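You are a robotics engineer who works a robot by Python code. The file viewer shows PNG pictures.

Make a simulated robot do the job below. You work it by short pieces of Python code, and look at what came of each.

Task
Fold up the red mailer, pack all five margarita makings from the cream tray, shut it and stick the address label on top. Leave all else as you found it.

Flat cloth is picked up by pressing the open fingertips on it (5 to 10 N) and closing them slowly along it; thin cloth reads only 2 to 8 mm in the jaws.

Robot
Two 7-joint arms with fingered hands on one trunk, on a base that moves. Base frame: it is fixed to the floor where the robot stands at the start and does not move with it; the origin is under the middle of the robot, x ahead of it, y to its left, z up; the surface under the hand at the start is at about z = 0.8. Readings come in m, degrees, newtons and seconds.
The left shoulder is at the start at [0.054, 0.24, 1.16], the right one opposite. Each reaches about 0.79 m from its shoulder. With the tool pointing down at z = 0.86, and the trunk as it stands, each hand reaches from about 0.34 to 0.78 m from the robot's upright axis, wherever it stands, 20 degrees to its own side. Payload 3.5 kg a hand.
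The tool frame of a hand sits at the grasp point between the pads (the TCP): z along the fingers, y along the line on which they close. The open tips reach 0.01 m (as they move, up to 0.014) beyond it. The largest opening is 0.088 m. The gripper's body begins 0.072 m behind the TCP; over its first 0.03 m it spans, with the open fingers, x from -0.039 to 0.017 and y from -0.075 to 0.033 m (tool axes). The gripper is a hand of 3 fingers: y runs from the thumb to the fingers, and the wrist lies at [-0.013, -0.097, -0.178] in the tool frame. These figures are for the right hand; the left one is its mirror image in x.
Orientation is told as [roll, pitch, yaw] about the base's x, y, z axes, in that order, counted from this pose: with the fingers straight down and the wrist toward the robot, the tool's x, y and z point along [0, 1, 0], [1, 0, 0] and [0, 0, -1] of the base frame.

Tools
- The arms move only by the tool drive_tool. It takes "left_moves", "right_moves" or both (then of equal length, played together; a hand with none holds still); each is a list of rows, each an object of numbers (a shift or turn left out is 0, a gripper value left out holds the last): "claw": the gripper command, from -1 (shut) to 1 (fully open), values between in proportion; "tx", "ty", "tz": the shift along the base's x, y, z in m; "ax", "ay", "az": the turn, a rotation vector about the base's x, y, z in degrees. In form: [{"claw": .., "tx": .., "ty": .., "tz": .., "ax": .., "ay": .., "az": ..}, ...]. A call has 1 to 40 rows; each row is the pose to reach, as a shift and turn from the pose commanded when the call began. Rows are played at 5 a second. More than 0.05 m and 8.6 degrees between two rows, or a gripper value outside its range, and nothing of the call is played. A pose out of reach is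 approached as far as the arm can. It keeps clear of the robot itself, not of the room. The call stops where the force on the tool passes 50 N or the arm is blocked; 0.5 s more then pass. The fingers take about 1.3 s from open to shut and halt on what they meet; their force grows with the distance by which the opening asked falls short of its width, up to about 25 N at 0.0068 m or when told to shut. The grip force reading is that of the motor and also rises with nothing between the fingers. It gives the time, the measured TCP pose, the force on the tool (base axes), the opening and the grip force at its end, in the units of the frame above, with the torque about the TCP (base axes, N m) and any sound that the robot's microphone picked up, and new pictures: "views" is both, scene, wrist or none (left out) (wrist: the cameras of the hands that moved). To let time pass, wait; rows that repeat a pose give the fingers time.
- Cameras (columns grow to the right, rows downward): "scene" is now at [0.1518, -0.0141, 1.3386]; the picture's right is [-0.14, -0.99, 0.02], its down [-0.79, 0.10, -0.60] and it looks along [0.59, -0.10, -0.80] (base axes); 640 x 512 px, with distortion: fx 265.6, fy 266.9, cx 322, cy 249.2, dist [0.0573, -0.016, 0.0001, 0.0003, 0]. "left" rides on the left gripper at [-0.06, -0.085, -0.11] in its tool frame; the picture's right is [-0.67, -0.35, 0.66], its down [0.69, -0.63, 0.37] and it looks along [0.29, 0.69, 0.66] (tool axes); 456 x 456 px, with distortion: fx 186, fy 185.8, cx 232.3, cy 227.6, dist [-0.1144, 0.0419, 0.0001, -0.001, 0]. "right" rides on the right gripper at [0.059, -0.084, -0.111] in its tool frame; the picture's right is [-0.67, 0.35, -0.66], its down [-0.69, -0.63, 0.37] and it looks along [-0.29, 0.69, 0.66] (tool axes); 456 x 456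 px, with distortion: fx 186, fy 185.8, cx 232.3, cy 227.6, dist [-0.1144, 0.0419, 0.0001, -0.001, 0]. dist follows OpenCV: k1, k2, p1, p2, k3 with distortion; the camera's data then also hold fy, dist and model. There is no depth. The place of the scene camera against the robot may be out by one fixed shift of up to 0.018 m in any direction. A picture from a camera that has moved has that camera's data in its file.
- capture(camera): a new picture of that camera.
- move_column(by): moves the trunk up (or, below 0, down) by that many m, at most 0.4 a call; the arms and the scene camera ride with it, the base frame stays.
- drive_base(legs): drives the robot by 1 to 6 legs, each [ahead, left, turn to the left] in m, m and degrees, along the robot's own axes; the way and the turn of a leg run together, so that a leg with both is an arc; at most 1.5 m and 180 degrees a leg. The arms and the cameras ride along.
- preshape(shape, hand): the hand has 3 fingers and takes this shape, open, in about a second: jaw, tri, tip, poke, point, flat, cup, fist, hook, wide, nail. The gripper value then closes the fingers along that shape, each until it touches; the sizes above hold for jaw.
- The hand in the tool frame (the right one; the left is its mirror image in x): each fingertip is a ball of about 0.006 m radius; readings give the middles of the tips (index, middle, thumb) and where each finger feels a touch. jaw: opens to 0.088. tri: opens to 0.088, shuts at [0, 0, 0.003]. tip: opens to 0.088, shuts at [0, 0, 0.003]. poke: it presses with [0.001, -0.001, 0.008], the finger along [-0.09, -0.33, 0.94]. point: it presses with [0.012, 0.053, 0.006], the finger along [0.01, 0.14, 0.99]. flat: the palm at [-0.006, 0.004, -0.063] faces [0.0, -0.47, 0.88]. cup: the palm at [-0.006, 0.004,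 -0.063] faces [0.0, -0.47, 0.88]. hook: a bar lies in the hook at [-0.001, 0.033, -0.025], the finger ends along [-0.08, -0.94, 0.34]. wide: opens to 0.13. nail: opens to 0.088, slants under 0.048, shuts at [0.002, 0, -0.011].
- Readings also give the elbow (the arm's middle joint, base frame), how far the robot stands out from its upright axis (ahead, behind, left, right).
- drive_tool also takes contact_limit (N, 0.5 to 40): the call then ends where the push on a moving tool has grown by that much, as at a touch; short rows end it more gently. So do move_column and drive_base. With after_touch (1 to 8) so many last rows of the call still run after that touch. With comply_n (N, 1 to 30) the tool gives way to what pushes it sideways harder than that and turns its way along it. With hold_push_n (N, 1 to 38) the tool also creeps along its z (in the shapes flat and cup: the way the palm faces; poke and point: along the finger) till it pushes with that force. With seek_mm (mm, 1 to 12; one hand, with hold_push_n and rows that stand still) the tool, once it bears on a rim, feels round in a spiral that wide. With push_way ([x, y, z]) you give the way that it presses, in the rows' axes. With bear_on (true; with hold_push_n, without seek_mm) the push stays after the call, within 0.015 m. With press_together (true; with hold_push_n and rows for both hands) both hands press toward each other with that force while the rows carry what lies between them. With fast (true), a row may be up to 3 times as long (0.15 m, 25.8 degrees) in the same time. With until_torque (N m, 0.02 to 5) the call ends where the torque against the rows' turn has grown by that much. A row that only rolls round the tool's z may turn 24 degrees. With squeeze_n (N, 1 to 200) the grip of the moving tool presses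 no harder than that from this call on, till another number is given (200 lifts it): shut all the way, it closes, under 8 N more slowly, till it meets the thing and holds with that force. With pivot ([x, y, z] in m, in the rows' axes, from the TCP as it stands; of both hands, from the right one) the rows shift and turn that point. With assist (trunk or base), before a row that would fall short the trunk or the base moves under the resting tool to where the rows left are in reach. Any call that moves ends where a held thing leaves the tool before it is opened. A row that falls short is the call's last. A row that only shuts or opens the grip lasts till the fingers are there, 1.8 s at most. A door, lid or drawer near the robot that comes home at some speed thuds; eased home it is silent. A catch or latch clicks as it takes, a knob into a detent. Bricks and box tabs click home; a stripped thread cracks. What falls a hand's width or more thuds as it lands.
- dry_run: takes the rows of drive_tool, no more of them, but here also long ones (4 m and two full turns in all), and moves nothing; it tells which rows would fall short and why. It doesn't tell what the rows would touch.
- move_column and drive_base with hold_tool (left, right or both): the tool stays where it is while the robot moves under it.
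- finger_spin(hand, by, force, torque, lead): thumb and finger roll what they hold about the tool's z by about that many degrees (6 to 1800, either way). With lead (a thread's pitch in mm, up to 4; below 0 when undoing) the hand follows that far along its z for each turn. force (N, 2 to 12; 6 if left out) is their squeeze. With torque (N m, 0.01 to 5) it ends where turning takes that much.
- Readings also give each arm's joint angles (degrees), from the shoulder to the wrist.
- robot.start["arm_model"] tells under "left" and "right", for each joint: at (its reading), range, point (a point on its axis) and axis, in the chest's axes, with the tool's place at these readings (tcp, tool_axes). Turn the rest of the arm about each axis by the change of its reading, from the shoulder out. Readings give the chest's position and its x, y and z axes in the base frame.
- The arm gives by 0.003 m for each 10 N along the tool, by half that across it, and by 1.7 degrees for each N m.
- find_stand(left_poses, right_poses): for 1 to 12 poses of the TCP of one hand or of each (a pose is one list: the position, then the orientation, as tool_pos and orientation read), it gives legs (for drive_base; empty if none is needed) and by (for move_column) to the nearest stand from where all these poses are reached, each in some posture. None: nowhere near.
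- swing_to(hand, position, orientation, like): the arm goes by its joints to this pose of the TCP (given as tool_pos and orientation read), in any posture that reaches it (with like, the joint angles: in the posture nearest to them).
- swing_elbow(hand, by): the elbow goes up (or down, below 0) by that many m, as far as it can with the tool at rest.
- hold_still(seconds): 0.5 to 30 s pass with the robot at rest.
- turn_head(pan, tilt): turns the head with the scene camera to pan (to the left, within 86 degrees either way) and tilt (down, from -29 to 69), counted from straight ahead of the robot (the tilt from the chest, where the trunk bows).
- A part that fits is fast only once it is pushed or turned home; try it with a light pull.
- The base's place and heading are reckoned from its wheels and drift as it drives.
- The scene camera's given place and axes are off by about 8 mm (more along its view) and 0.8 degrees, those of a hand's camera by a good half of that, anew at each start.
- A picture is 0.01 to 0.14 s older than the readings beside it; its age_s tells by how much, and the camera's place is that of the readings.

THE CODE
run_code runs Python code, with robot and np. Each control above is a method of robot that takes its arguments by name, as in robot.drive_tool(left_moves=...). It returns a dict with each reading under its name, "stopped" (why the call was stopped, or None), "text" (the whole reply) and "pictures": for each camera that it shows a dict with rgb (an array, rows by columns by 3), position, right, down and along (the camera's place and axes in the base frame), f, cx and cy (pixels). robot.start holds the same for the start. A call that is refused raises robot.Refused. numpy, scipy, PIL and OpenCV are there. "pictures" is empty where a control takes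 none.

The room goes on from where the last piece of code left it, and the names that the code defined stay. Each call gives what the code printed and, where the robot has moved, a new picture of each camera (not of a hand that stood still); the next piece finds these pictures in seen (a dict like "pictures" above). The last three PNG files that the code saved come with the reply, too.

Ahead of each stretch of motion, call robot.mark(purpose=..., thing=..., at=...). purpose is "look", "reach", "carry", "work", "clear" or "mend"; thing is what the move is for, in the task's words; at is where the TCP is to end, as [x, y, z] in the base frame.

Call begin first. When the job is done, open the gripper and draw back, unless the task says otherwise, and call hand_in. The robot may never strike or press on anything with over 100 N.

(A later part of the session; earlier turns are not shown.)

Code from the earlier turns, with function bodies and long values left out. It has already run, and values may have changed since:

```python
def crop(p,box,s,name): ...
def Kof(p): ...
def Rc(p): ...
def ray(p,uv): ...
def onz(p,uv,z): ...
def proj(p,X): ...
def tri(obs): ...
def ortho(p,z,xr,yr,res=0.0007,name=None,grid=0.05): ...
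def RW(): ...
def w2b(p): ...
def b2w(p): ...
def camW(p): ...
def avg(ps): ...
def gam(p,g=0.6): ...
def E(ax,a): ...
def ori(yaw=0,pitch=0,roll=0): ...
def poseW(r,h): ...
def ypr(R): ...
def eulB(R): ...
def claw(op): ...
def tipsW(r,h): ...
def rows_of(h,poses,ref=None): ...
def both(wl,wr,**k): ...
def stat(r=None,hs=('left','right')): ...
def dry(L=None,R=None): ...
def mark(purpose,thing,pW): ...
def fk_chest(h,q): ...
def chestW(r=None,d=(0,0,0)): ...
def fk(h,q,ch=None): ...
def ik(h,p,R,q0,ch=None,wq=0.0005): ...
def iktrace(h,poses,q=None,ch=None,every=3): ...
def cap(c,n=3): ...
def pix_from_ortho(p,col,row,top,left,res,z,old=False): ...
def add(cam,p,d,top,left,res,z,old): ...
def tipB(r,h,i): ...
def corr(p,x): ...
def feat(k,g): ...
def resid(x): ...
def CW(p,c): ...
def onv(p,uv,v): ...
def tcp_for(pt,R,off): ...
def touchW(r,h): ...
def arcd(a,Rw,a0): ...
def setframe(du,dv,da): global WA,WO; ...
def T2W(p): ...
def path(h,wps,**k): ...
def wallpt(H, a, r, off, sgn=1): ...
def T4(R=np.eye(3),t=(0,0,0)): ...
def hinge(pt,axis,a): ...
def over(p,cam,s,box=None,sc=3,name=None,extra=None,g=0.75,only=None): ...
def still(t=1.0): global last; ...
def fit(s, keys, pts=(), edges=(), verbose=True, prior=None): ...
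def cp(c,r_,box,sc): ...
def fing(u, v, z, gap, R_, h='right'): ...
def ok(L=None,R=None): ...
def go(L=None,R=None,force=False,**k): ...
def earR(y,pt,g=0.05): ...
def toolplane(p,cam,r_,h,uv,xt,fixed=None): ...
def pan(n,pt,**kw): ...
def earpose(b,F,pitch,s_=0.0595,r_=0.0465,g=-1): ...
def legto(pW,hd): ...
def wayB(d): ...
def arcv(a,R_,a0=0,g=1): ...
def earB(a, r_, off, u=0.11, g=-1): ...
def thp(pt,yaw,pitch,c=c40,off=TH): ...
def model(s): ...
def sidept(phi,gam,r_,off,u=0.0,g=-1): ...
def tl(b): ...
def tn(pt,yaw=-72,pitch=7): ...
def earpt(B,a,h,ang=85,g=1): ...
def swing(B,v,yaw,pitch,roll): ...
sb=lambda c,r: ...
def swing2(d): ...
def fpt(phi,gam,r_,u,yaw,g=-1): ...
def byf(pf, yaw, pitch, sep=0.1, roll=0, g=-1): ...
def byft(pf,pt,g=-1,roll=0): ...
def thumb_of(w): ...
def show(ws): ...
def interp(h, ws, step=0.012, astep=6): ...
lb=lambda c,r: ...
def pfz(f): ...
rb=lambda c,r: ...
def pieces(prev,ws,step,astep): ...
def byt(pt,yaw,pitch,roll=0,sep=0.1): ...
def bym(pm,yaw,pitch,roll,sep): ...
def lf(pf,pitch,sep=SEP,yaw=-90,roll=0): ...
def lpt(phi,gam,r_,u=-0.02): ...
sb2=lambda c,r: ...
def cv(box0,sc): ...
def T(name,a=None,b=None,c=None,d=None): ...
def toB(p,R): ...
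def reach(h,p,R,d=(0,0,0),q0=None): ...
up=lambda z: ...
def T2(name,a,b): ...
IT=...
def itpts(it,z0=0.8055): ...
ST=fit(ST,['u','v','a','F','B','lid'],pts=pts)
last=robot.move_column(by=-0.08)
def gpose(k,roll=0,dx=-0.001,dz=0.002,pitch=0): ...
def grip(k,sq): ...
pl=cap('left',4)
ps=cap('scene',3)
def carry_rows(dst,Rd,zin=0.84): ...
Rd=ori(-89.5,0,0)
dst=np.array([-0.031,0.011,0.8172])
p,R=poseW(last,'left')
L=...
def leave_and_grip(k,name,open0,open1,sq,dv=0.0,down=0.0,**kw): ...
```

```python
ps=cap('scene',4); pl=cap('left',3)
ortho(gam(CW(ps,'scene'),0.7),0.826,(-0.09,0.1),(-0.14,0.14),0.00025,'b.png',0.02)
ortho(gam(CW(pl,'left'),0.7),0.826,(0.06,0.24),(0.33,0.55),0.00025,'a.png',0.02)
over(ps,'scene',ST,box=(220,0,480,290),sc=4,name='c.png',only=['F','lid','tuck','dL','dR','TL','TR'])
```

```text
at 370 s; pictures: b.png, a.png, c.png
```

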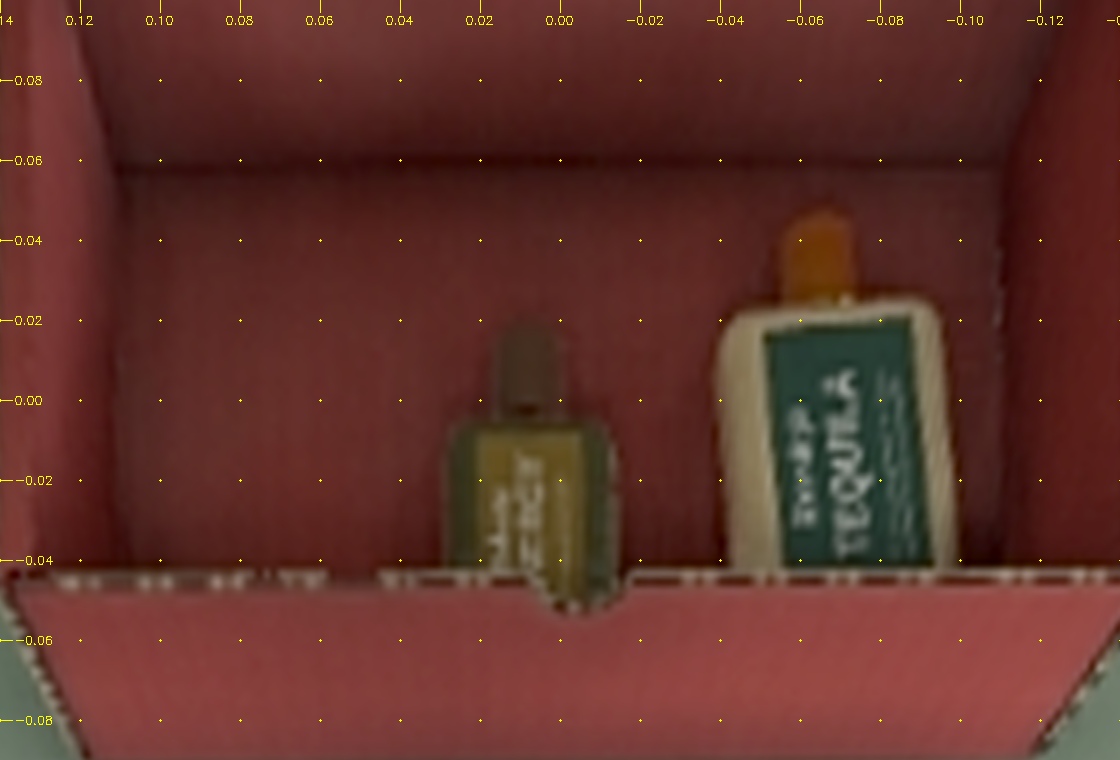

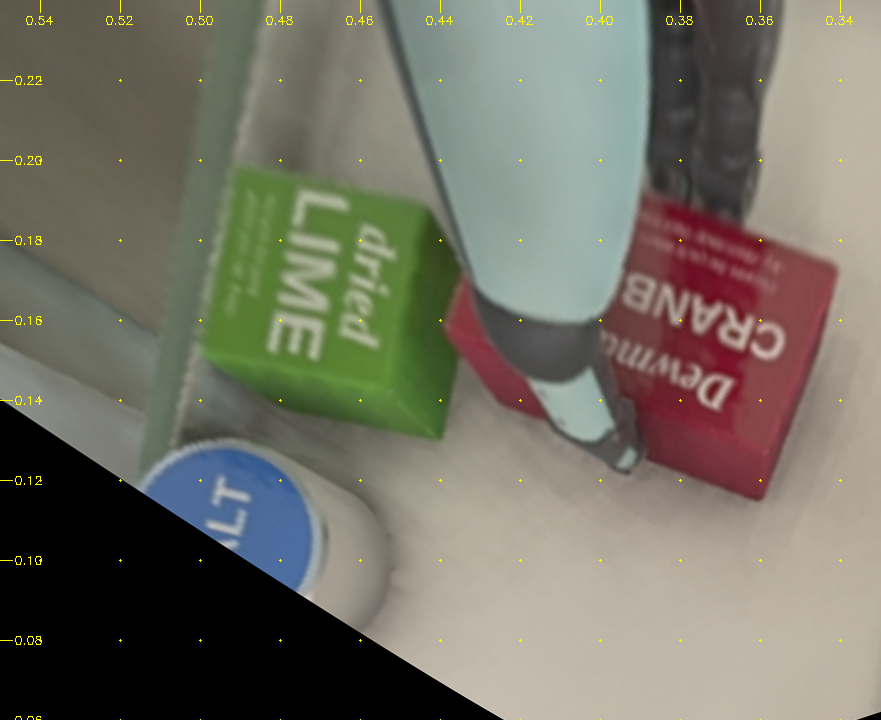

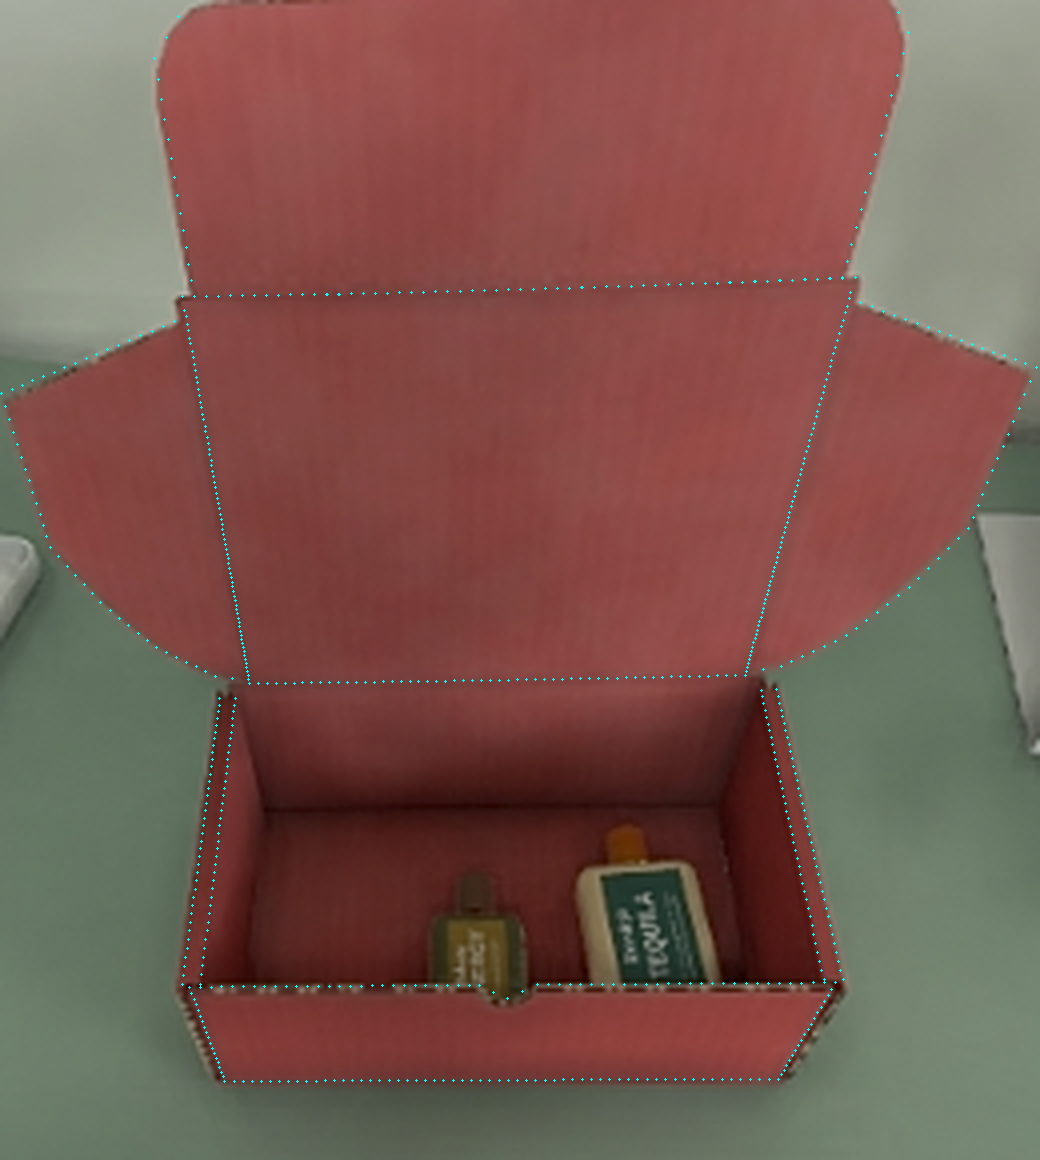

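```python
Rd=ori(-89.5,0,0); dst=np.array([-0.0235,0.066,0.8185])
L=carry_rows(dst+[0,-0.001,0],Rd,zin=0.842); print(len(L))
mark('carry','cranberry carton',dst+[0,-0.003,0])
go(L=L)
p,R=poseW(last,'left'); print(touchW(last,'left'))
if last['stopped'] is None and last['left_finger_gap']>0.03:
    L=pieces((p,R,-1),[(np.array([-0.022,0.066,0.824]),Rd,-1),(np.array([-0.022,0.063,0.816]),Rd,-1)],0.005,6)
    go(L=[x[:2] for x in L],contact_limit=3.5)
```

```text
15
t 374.0 stopped: None
  left W [-0.0247  0.0651  0.8415] ypr [-88.9  -0.   -0.2] F [ 0.7 -0.3 -1.3] gap 0.0444 grip 12.8
  > left_touch: [[-0.0054, 0.0261, 0.0049], [0.0083, 0.0242, 0.0036], [-0.0017, -0.0242, 0.002]]
  > left joints allow a turn about the tool's z of: [100.0, -100.0]
[array([-0.0296,  0.0389,  0.8366]), array([-0.016 ,  0.0411,  0.8379]), array([-0.0269,  0.0893,  0.8395])]
t 375.8 stopped: stopped in row 6 (left hand): the force on the tool changed by as much as was asked; the commanded pose now lies on the row's line, as far along as the tool got
  left W [-0.0218  0.0672  0.826 ] ypr [-90.2   0.2   0.2] F [ 0.8 -0.1 -0.2] gap 0.0439 grip 12.9
  > left_touch: [[-0.0045, 0.0256, 0.0042], [0.0099, 0.0248, 0.0031], [0.0004, -0.0247, 0.0023]]
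  > left joints allow a turn about the tool's z of: [240.0, -100.0]
  > stopped in row 6 (left hand): the force on the tool changed by as much as was asked; the commanded pose now lies on the row's line, as far along as the tool got
at 376 s; pictures: scene, left
```

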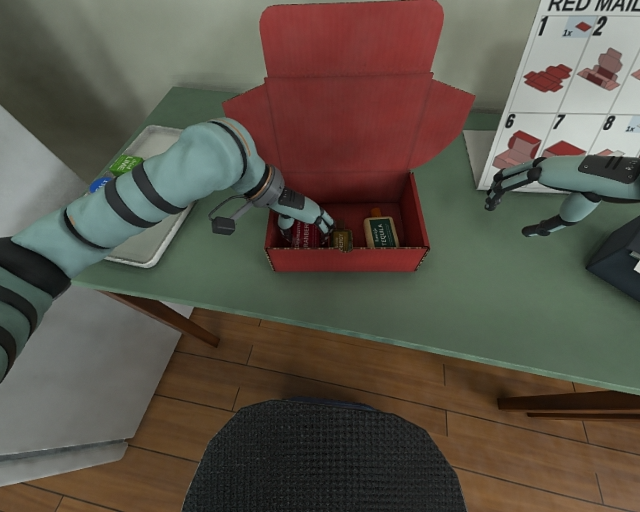

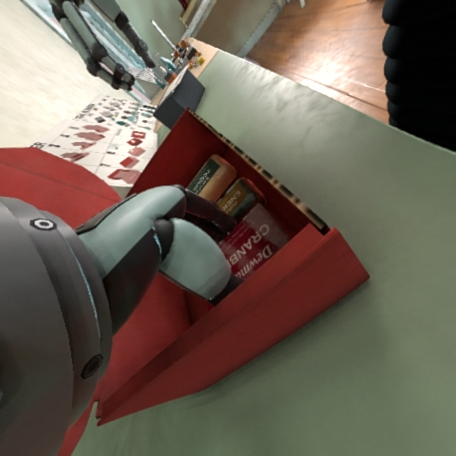

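```python
ps=cap('scene',4); pl=cap('left',4); pr=cap('right',3)
crop(gam(ps,0.6),(255,180,385,280),9,'a.png'); crop(gam(pl,0.6),(150,130,380,340),5,'b.png'); crop(gam(pr,0.55),(110,70,230,220),8,'c.png')
print(tipsW(last,'left'))
```

```text
[[-0.0269  0.0383  0.8221]
 [-0.0111  0.0387  0.8229]
 [-0.0214  0.0958  0.8225]]
at 376 s; pictures: a.png, b.png, c.png
```

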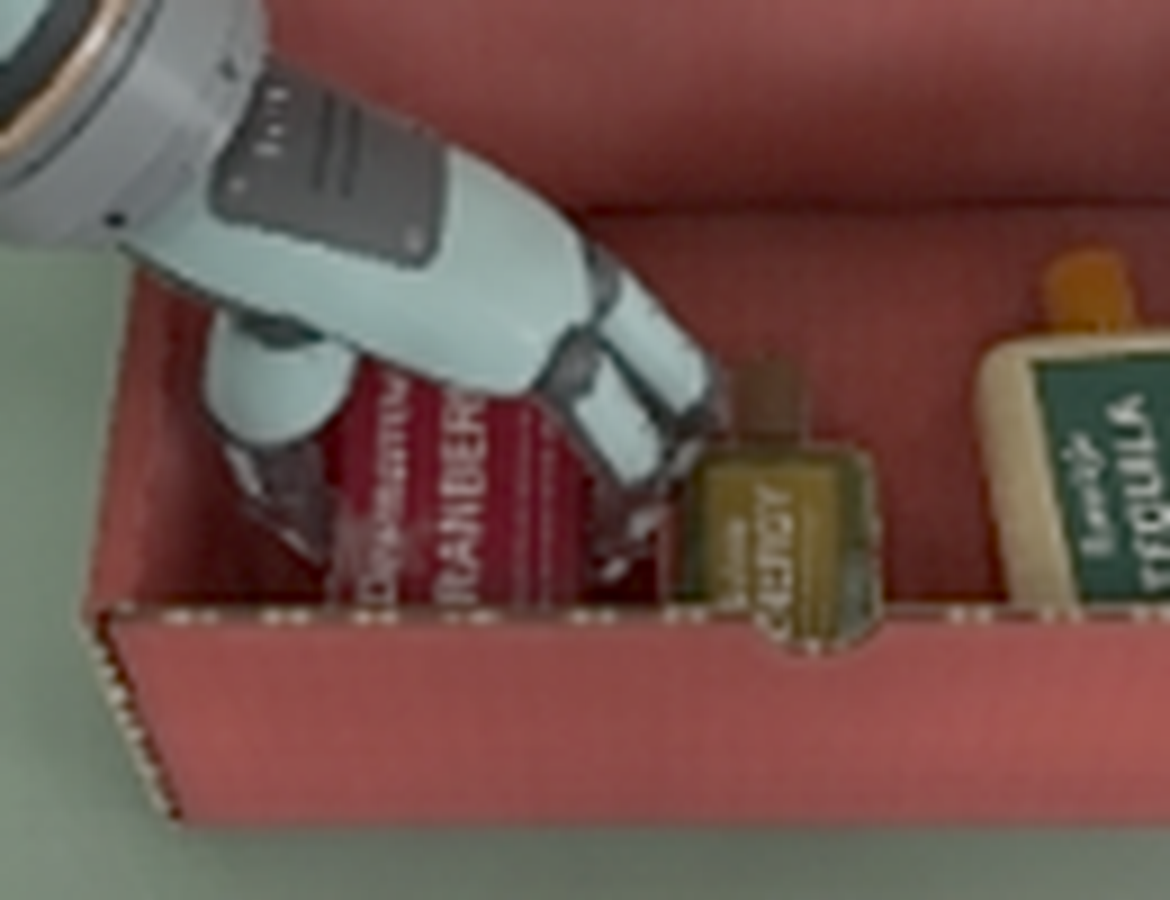

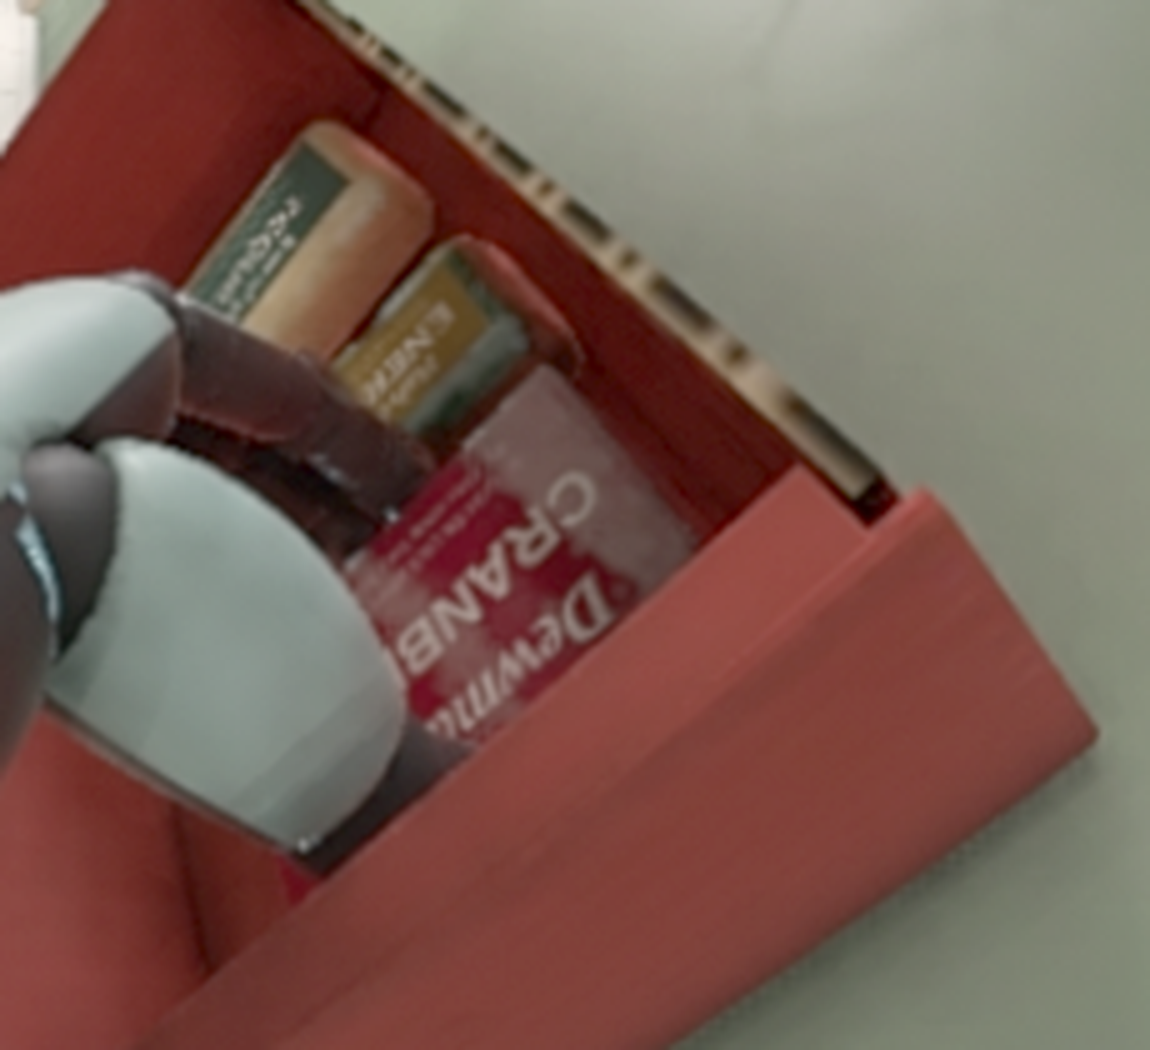

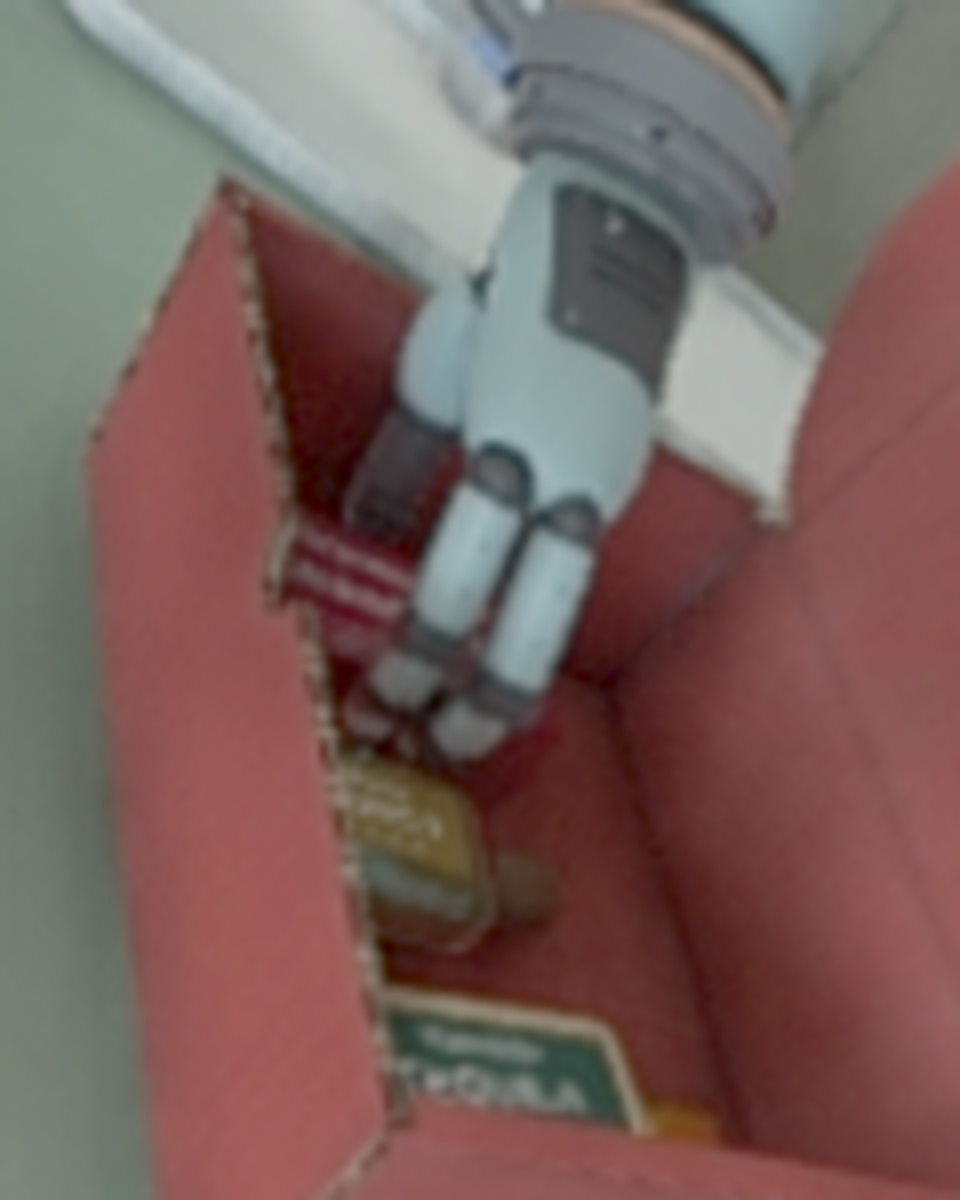

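```python
p,R=poseW(last,'left')
mark('carry','cranberry carton',[-0.022,0.062,0.8185])
L=pieces((p,R,-1),[(np.array([-0.022,0.061,0.8245]),Rd,-1),(np.array([-0.022,0.0625,0.8165]),Rd,-1)],0.004,6)
go(L=[x[:2] for x in L],contact_limit=4.5)
```

```text
t 377.0 stopped: stopped in row 4 (left hand): the force on the tool changed by as much as was asked; the commanded pose now lies on the row's line, as far along as the tool got
  left W [-0.0221  0.0602  0.8242] ypr [-89.5   0.2   0.3] F [ 0.6  0.5 -0.5] gap 0.0439 grip 13.2
  > left_touch: [[-0.0051, 0.0252, 0.0045], [0.0103, 0.0283, 0.0033], [-0.0001, -0.0244, 0.0026]]
  > left joints allow a turn about the tool's z of: [110.0, -100.0]
  > stopped in row 4 (left hand): the force on the tool changed by as much as was asked; the commanded pose now lies on the row's line, as far along as the tool got
at 377 s; pictures: scene, left
```

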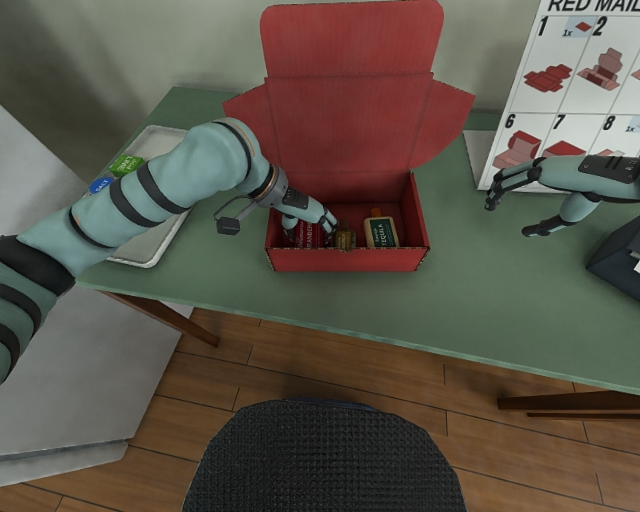

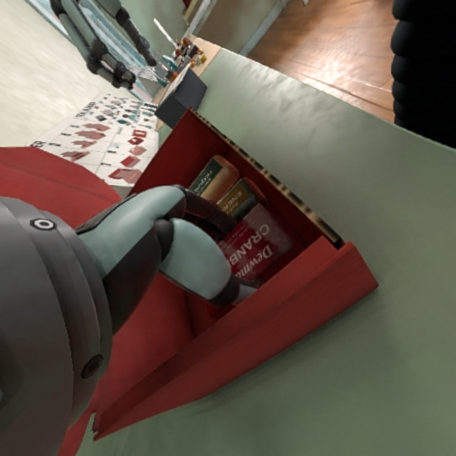

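```python
p,R=poseW(last,'left')
mark('carry','cranberry carton',[-0.022,0.066,0.819])
L=pieces((p,R,-1),[(np.array([-0.022,0.0655,0.823]),Rd,-1),(np.array([-0.022,0.0665,0.8165]),Rd,-1)],0.004,6)
go(L=[x[:2] for x in L],contact_limit=4.5)
```

```text
t 378.6 stopped: stopped in row 4 (left hand): the force on the tool changed by as much as was asked; the commanded pose now lies on the row's line, as far along as the tool got
  left W [-0.0211  0.0676  0.8212] ypr [-89.5  -0.3  -0.5] F [-0.3 -0.5 -0.5] gap 0.0431 grip 13.2
  > left_touch: [[-0.0049, 0.0264, 0.0044], [0.0089, 0.0244, 0.0035], [0.0007, -0.0242, 0.002]]
  > left joints allow a turn about the tool's z of: [240.0, -100.0]
  > stopped in row 4 (left hand): the force on the tool changed by as much as was asked; the commanded pose now lies on the row's line, as far along as the tool got
at 379 s; pictures: scene, left
```

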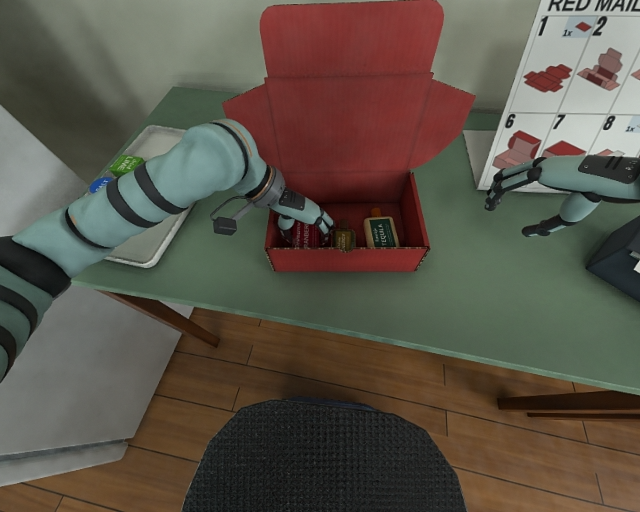

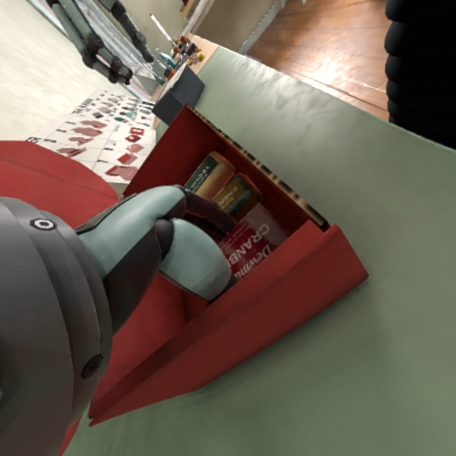

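```python
IT['lime'].update(c=(0.170,0.471),a=84)
leave_and_grip('lime','lime box',0.055,0.064,12,dv=0.0,down=0.0015,dz=0.004,dx=-0.008,roll=9)
```

```text
24
t 385.9 stopped: None
  left W [0.1703 0.4627 0.8185] ypr [-6.1 -0.2  9.3] F [-0.3  0.   0.4] gap 0.0441 grip 12.0
  > left_touch: [[-0.0025, 0.0207, 0.0032], [0.0095, 0.0217, 0.0031], [-0.0013, -0.0277, 0.0031]]
  > left joints allow a turn about the tool's z of: [70.0, -120.0]
aim [0.1692 0.463  0.82  ] [array([0.1906, 0.4586, 0.8149]), array([0.1929, 0.4702, 0.8169]), array([0.1426, 0.4648, 0.8153])]
at 386 s; pictures: scene, left
```

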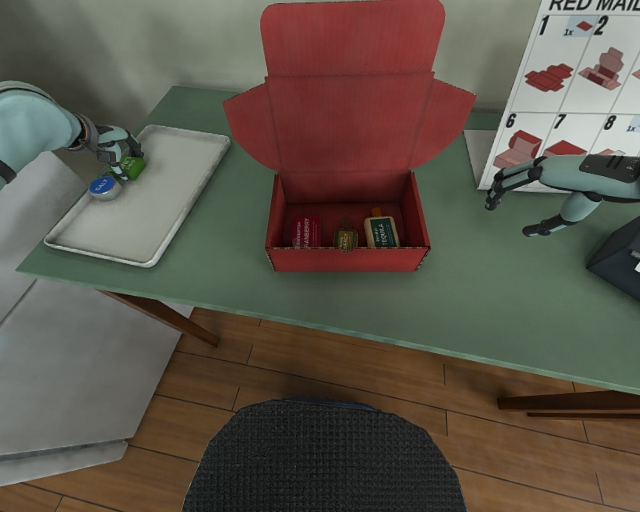

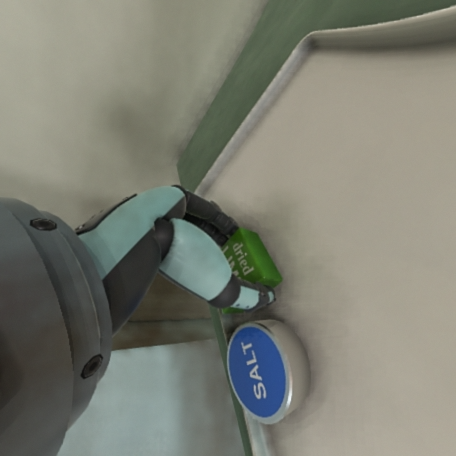

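```python
ps=cap('scene',4); pl=cap('left',3)
ortho(gam(CW(ps,'scene'),0.7),0.826,(-0.09,0.1),(-0.14,0.14),0.00025,'b.png',0.02)
ortho(gam(CW(pl,'left'),0.7),0.826,(0.05,0.22),(0.41,0.55),0.0002,'a.png',0.01)
```

```text
at 386 s; pictures: b.png, a.png
```

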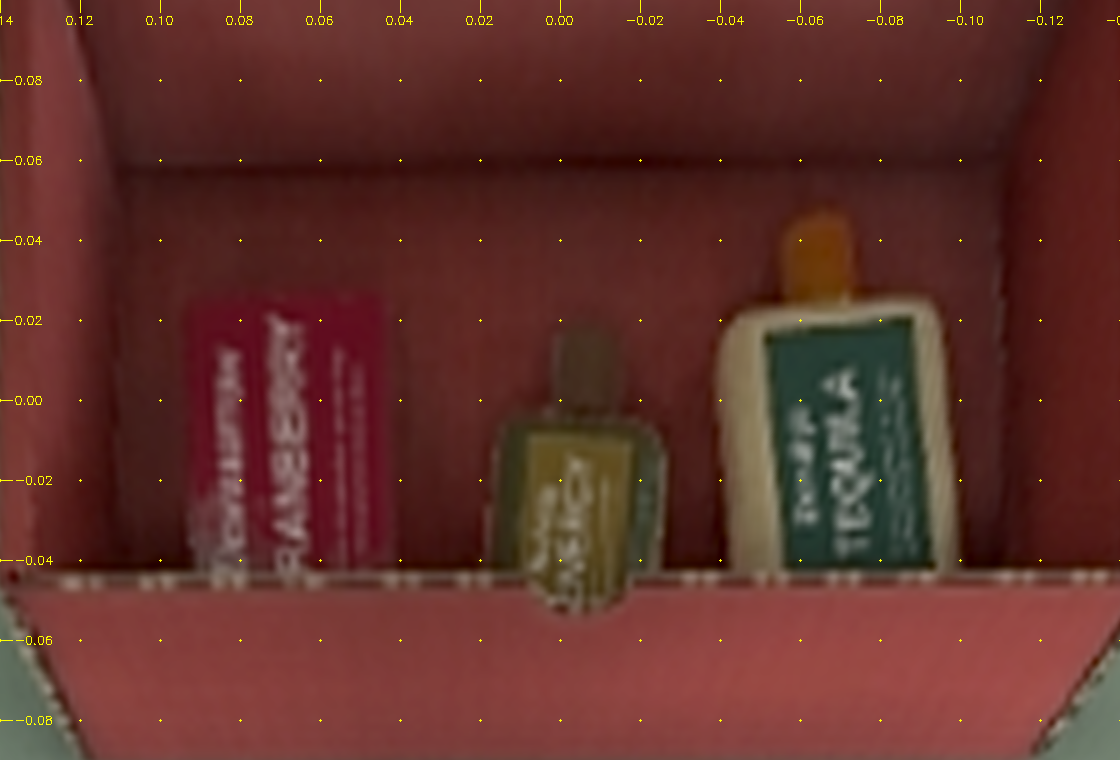

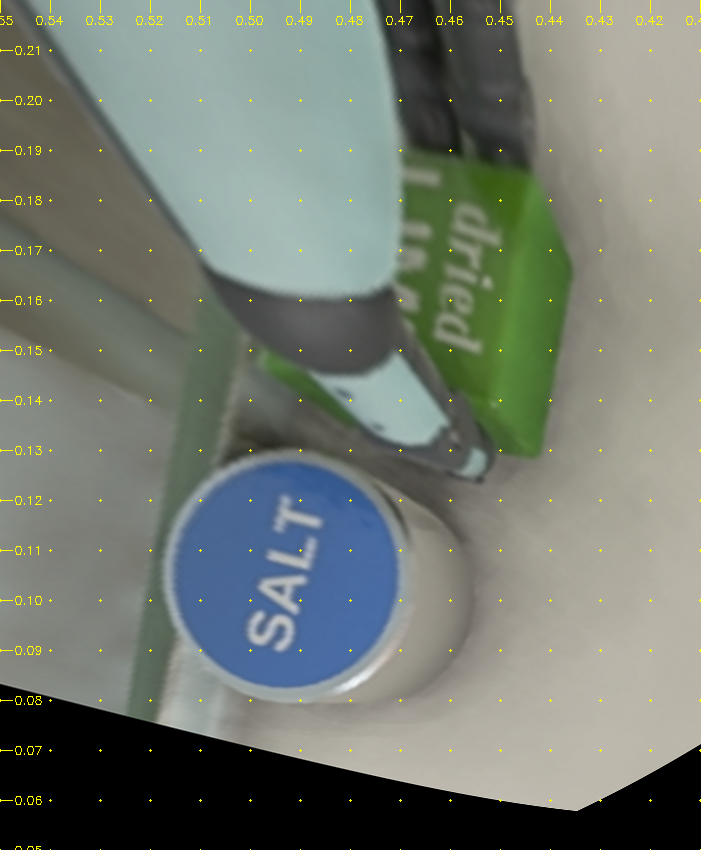

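```python
Rd=ori(-86,0,9.3); dst=np.array([0.0435,-0.012,0.8155])
L=carry_rows(dst,Rd,zin=0.84); print(len(L))
mark('carry','lime box',dst)
go(L=L)
p,R=poseW(last,'left'); print(touchW(last,'left'))
if last['stopped'] is None and last['left_finger_gap']>0.03:
    L=pieces((p,R,-1),[(dst+up(0.01),Rd,-1),(dst-up(0.002),Rd,-1)],0.005,6)
    go(L=[x[:2] for x in L],contact_limit=4.5)
```

```text
19
t 390.9 stopped: None
  left W [ 0.0439 -0.0124  0.8398] ypr [-85.7   0.3   9. ] F [-0.4 -0.3  0. ] gap 0.0436 grip 12.0
  > left_touch: [[-0.0054, 0.0208, 0.0031], [0.0092, 0.0218, 0.0026], [0.0002, -0.028, 0.002]]
  > left joints allow a turn about the tool's z of: [240.0, -130.0]
[array([ 0.0406, -0.0335,  0.836 ]), array([ 0.055 , -0.0334,  0.8388]), array([0.0423, 0.0156, 0.8377])]
t 393.1 stopped: stopped in row 6 (left hand): the force on the tool changed by as much as was asked; the commanded pose now lies on the row's line, as far along as the tool got
  left W [ 0.0415 -0.0134  0.8157] ypr [-86.3  -0.2   9.4] F [ 0.2 -0.5 -0.1] gap 0.0438 grip 11.6
  > left_touch: [[-0.0048, 0.0197, 0.0024], [0.0097, 0.0208, 0.0029], [0.0004, -0.0289, 0.0021]]
  > left joints allow a turn about the tool's z of: [230.0, -120.0]
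  > stopped in row 6 (left hand): the force on the tool changed by as much as was asked; the commanded pose now lies on the row's line, as far along as the tool got
at 393 s; pictures: scene, left
```

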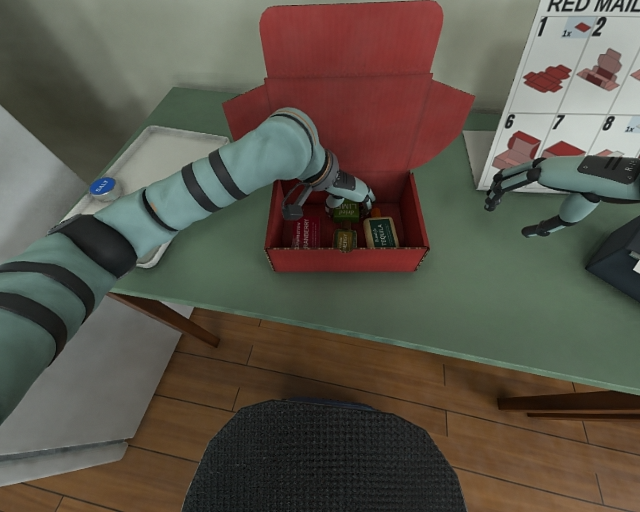

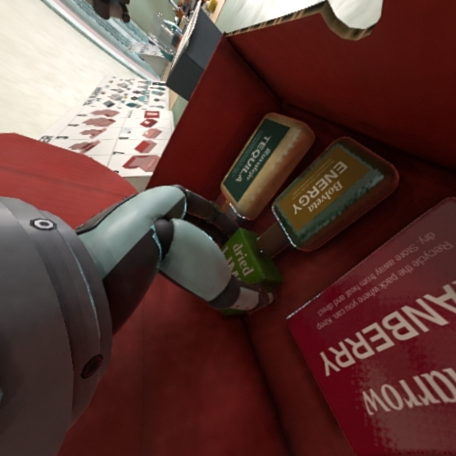

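```python
IT['salt'].update(c=(0.1045,0.4925),a=80)
leave_and_grip('salt','salt tin',0.057,0.068,15,dv=0.003,down=0.0,dz=0.0045,dx=-0.001,roll=12)
pl=cap('left',3); ps=cap('scene',3)
ortho(gam(CW(pl,'left'),0.7),0.826,(0.05,0.16),(0.44,0.55),0.0002,'a.png',0.01)
ortho(gam(CW(ps,'scene'),0.7),0.826,(-0.09,0.1),(-0.14,0.14),0.00025,'b.png',0.02)
```

```text
25
t 400.4 stopped: None
  left W [0.1051 0.494  0.8211] ypr [-9.9 -0.  11.9] F [ 0.1 -0.3 -0.3] gap 0.0435 grip 15.0
  > left_touch: [[-0.0039, 0.0241, 0.0025], [0.0079, 0.0246, 0.0028], [0.0003, -0.0259, 0.003]]
  > left joints allow a turn about the tool's z of: [100.0, -110.0]
aim [0.1043 0.4915 0.8205] [array([0.1283, 0.4866, 0.8178]), array([0.1308, 0.4979, 0.82  ]), array([0.0798, 0.4993, 0.8182])]
at 400 s; pictures: scene, left, a.png, b.png
```

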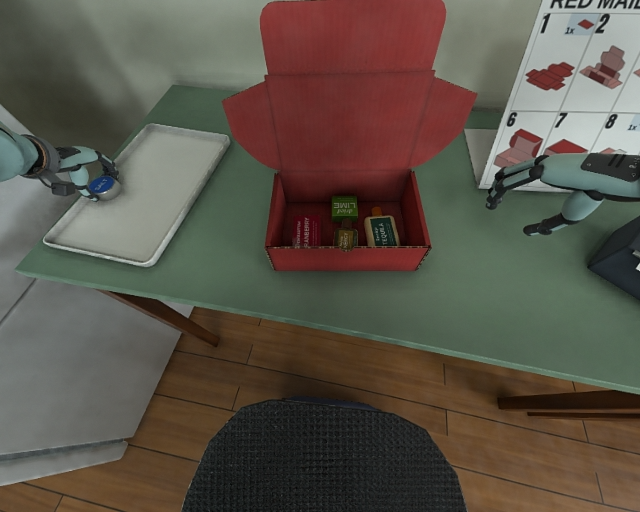

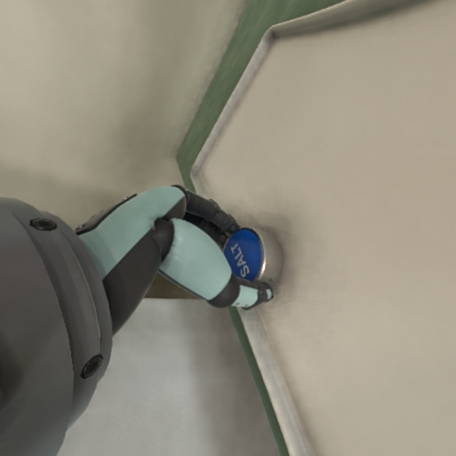

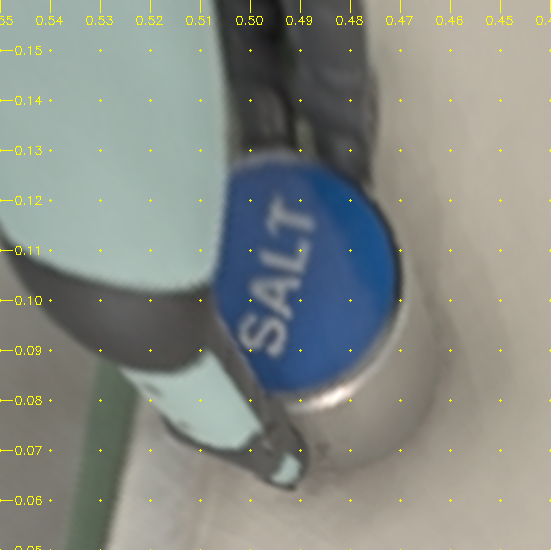

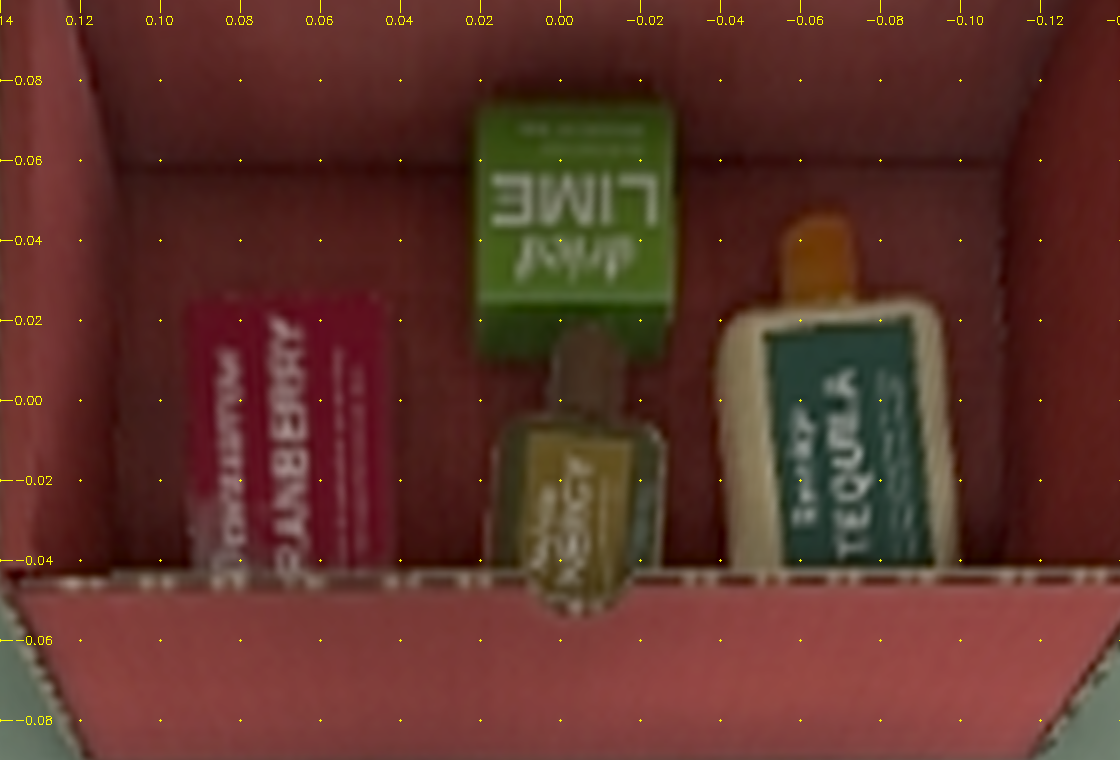

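```python
Rd=ori(-89.5,0,12); dst=np.array([0.0515,0.065,0.818])
L=carry_rows(dst,Rd,zin=0.848); print(len(L))
mark('carry','salt tin',dst)
go(L=L)
print(touchW(last,'left'))
pl=cap('left',3); ps=cap('scene',3)
ortho(gam(CW(pl,'left'),0.55),0.829,(-0.03,0.10),(0.0,0.13),0.00015,'a.png',0.01)
crop(gam(ps,0.6),(255,150,385,280),8,'b.png')
```

```text
17
t 404.7 stopped: None
  left W [0.0516 0.0648 0.8499] ypr [-89.7   0.1  12. ] F [-0.6  0.8 -1.3] gap 0.0434 grip 15.1
  > left_touch: [[-0.0042, 0.0249, 0.0025], [0.0076, 0.0241, 0.0033], [0.0003, -0.0267, 0.0033]]
  > left joints allow a turn about the tool's z of: [230.0, -140.0]
[array([0.0482, 0.0399, 0.8466]), array([0.0599, 0.0407, 0.8483]), array([0.0524, 0.0915, 0.8467])]
at 405 s; pictures: scene, left, a.png, b.png
```

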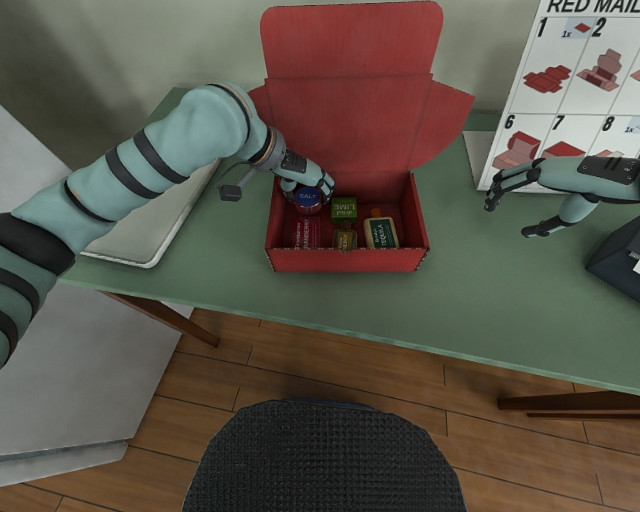

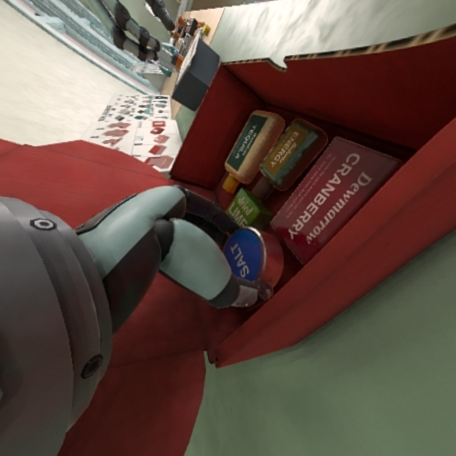

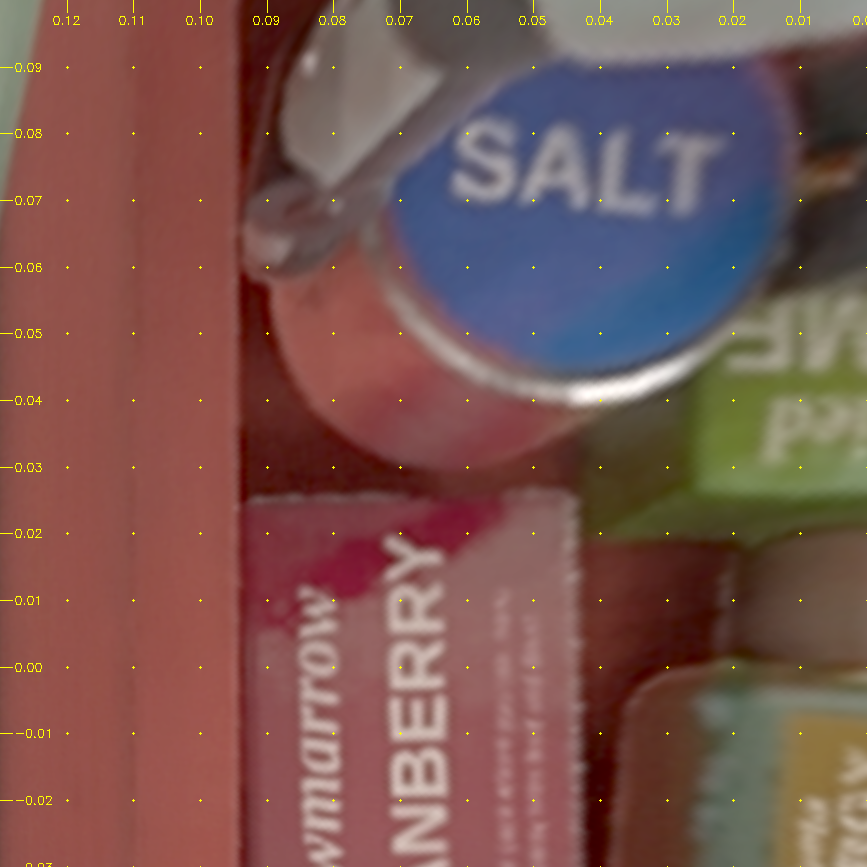

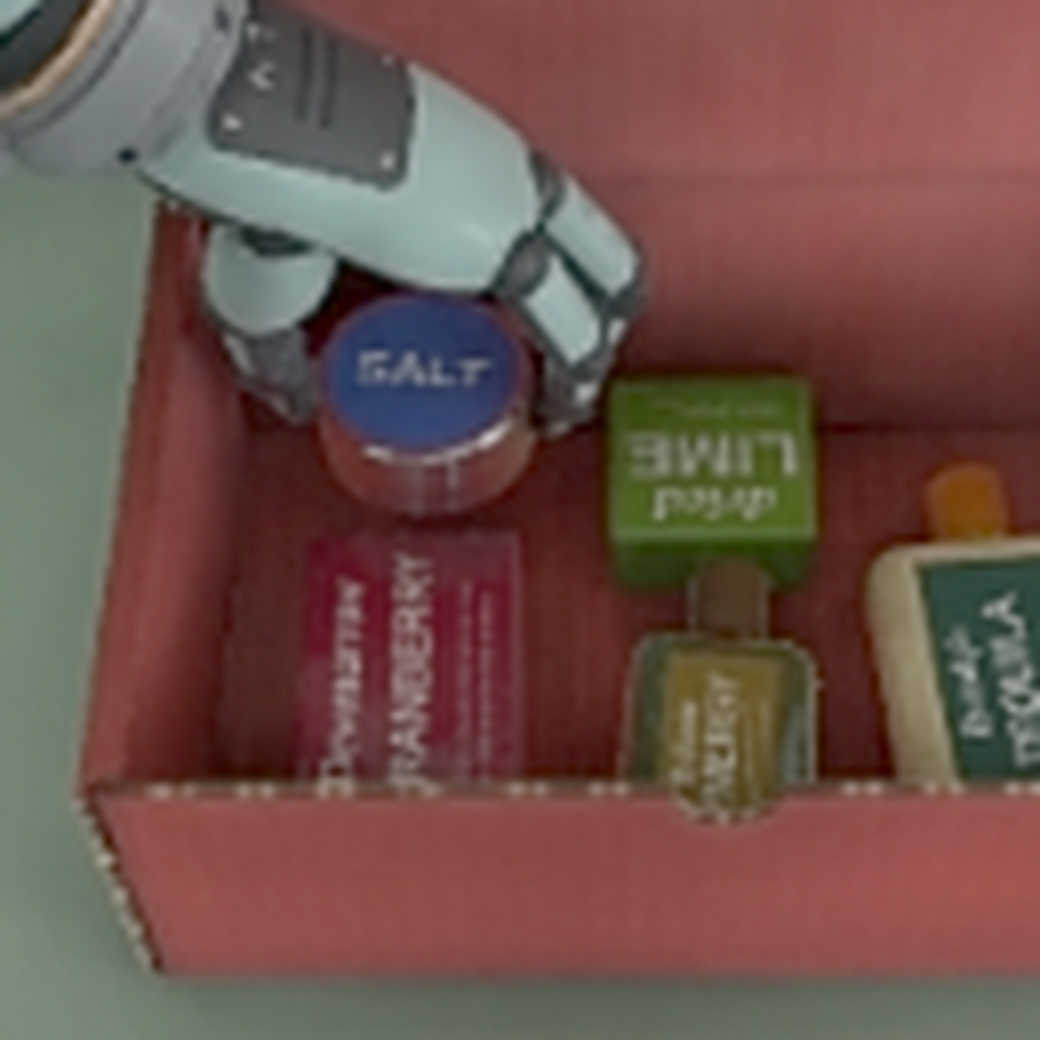

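```python
p,R=poseW(last,'left'); dst=np.array([0.0542,0.0655,0.818])
mark('carry','salt tin',dst)
L=pieces((p,R,-1),[(dst+up(0.022),Rd,-1),(dst-up(0.0025),Rd,-1)],0.005,6)
go(L=[x[:2] for x in L],contact_limit=4.5)
```

```text
t 406.9 stopped: stopped in row 8 (left hand): the force on the tool changed by as much as was asked; the commanded pose now lies on the row's line, as far along as the tool got
  left W [0.0534 0.0647 0.8198] ypr [-89.2   0.1  12. ] F [-0.7 -0.3  0.8] gap 0.0433 grip 14.8
  > left_touch: [[-0.0039, 0.0251, 0.0028], [0.0078, 0.0237, 0.0029], [0.0011, -0.0254, 0.0032]]
  > left joints allow a turn about the tool's z of: [230.0, -140.0]
  > stopped in row 8 (left hand): the force on the tool changed by as much as was asked; the commanded pose now lies on the row's line, as far along as the tool got
at 407 s; pictures: scene, left
```

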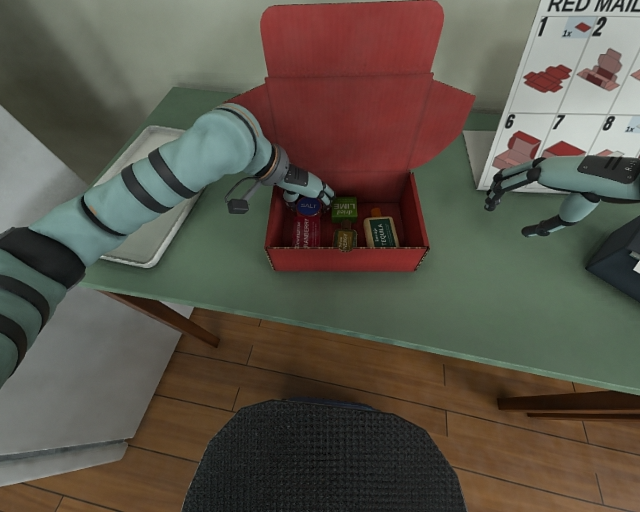

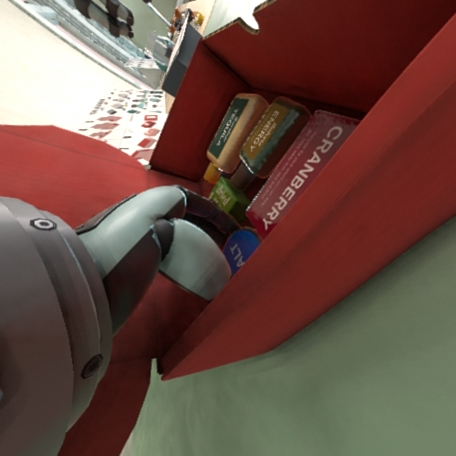

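```python
p,R=poseW(last,'left')
mark('clear','salt tin',p+up(0.10))
c=claw(0.058)
go(L=[(p-up(0.001),R,c),(p-up(0.001),R,c),(p+up(0.004),R,c),(p+up(0.012)+[-0.001,0,0],R,c),(p+up(0.026)+[-0.003,-0.001,0],R,c)],squeeze_n=200)
last=robot.move_column(by=0.08); stat()
ps=cap('scene',5); pr=cap('right',4)
over(ps,'scene',ST,box=(240,100,450,310),sc=6,name='c.png',only=['F','lid','tuck','dL','dR','TL','TR'])
over(pr,'right',ST,box=(90,80,330,280),sc=5,name='a.png',g=0.6,only=['F','lid','tuck','dL','dR','SR'])
```

```text
t 408.4 stopped: None
  left W [0.0521 0.0643 0.8478] ypr [-89.2   0.1  12. ] F [0.2 0.6 0.1] gap 0.0585 grip 0.1
  > left joints allow a turn about the tool's z of: [230.0, -140.0]
t 409.9 stopped: None
  left W [0.0515 0.0636 0.9233] ypr [-89.2  -0.   11.7] F [-0.  -1.1  0.1] gap 0.0586 grip 0.1
  right W [-0.0691 -0.2112  1.0267] ypr [45.   9.9  0.5] F [-0.4  0.2  0.9] gap 0.0401 grip 0.0
at 410 s; pictures: scene, right, left, c.png, a.png
```

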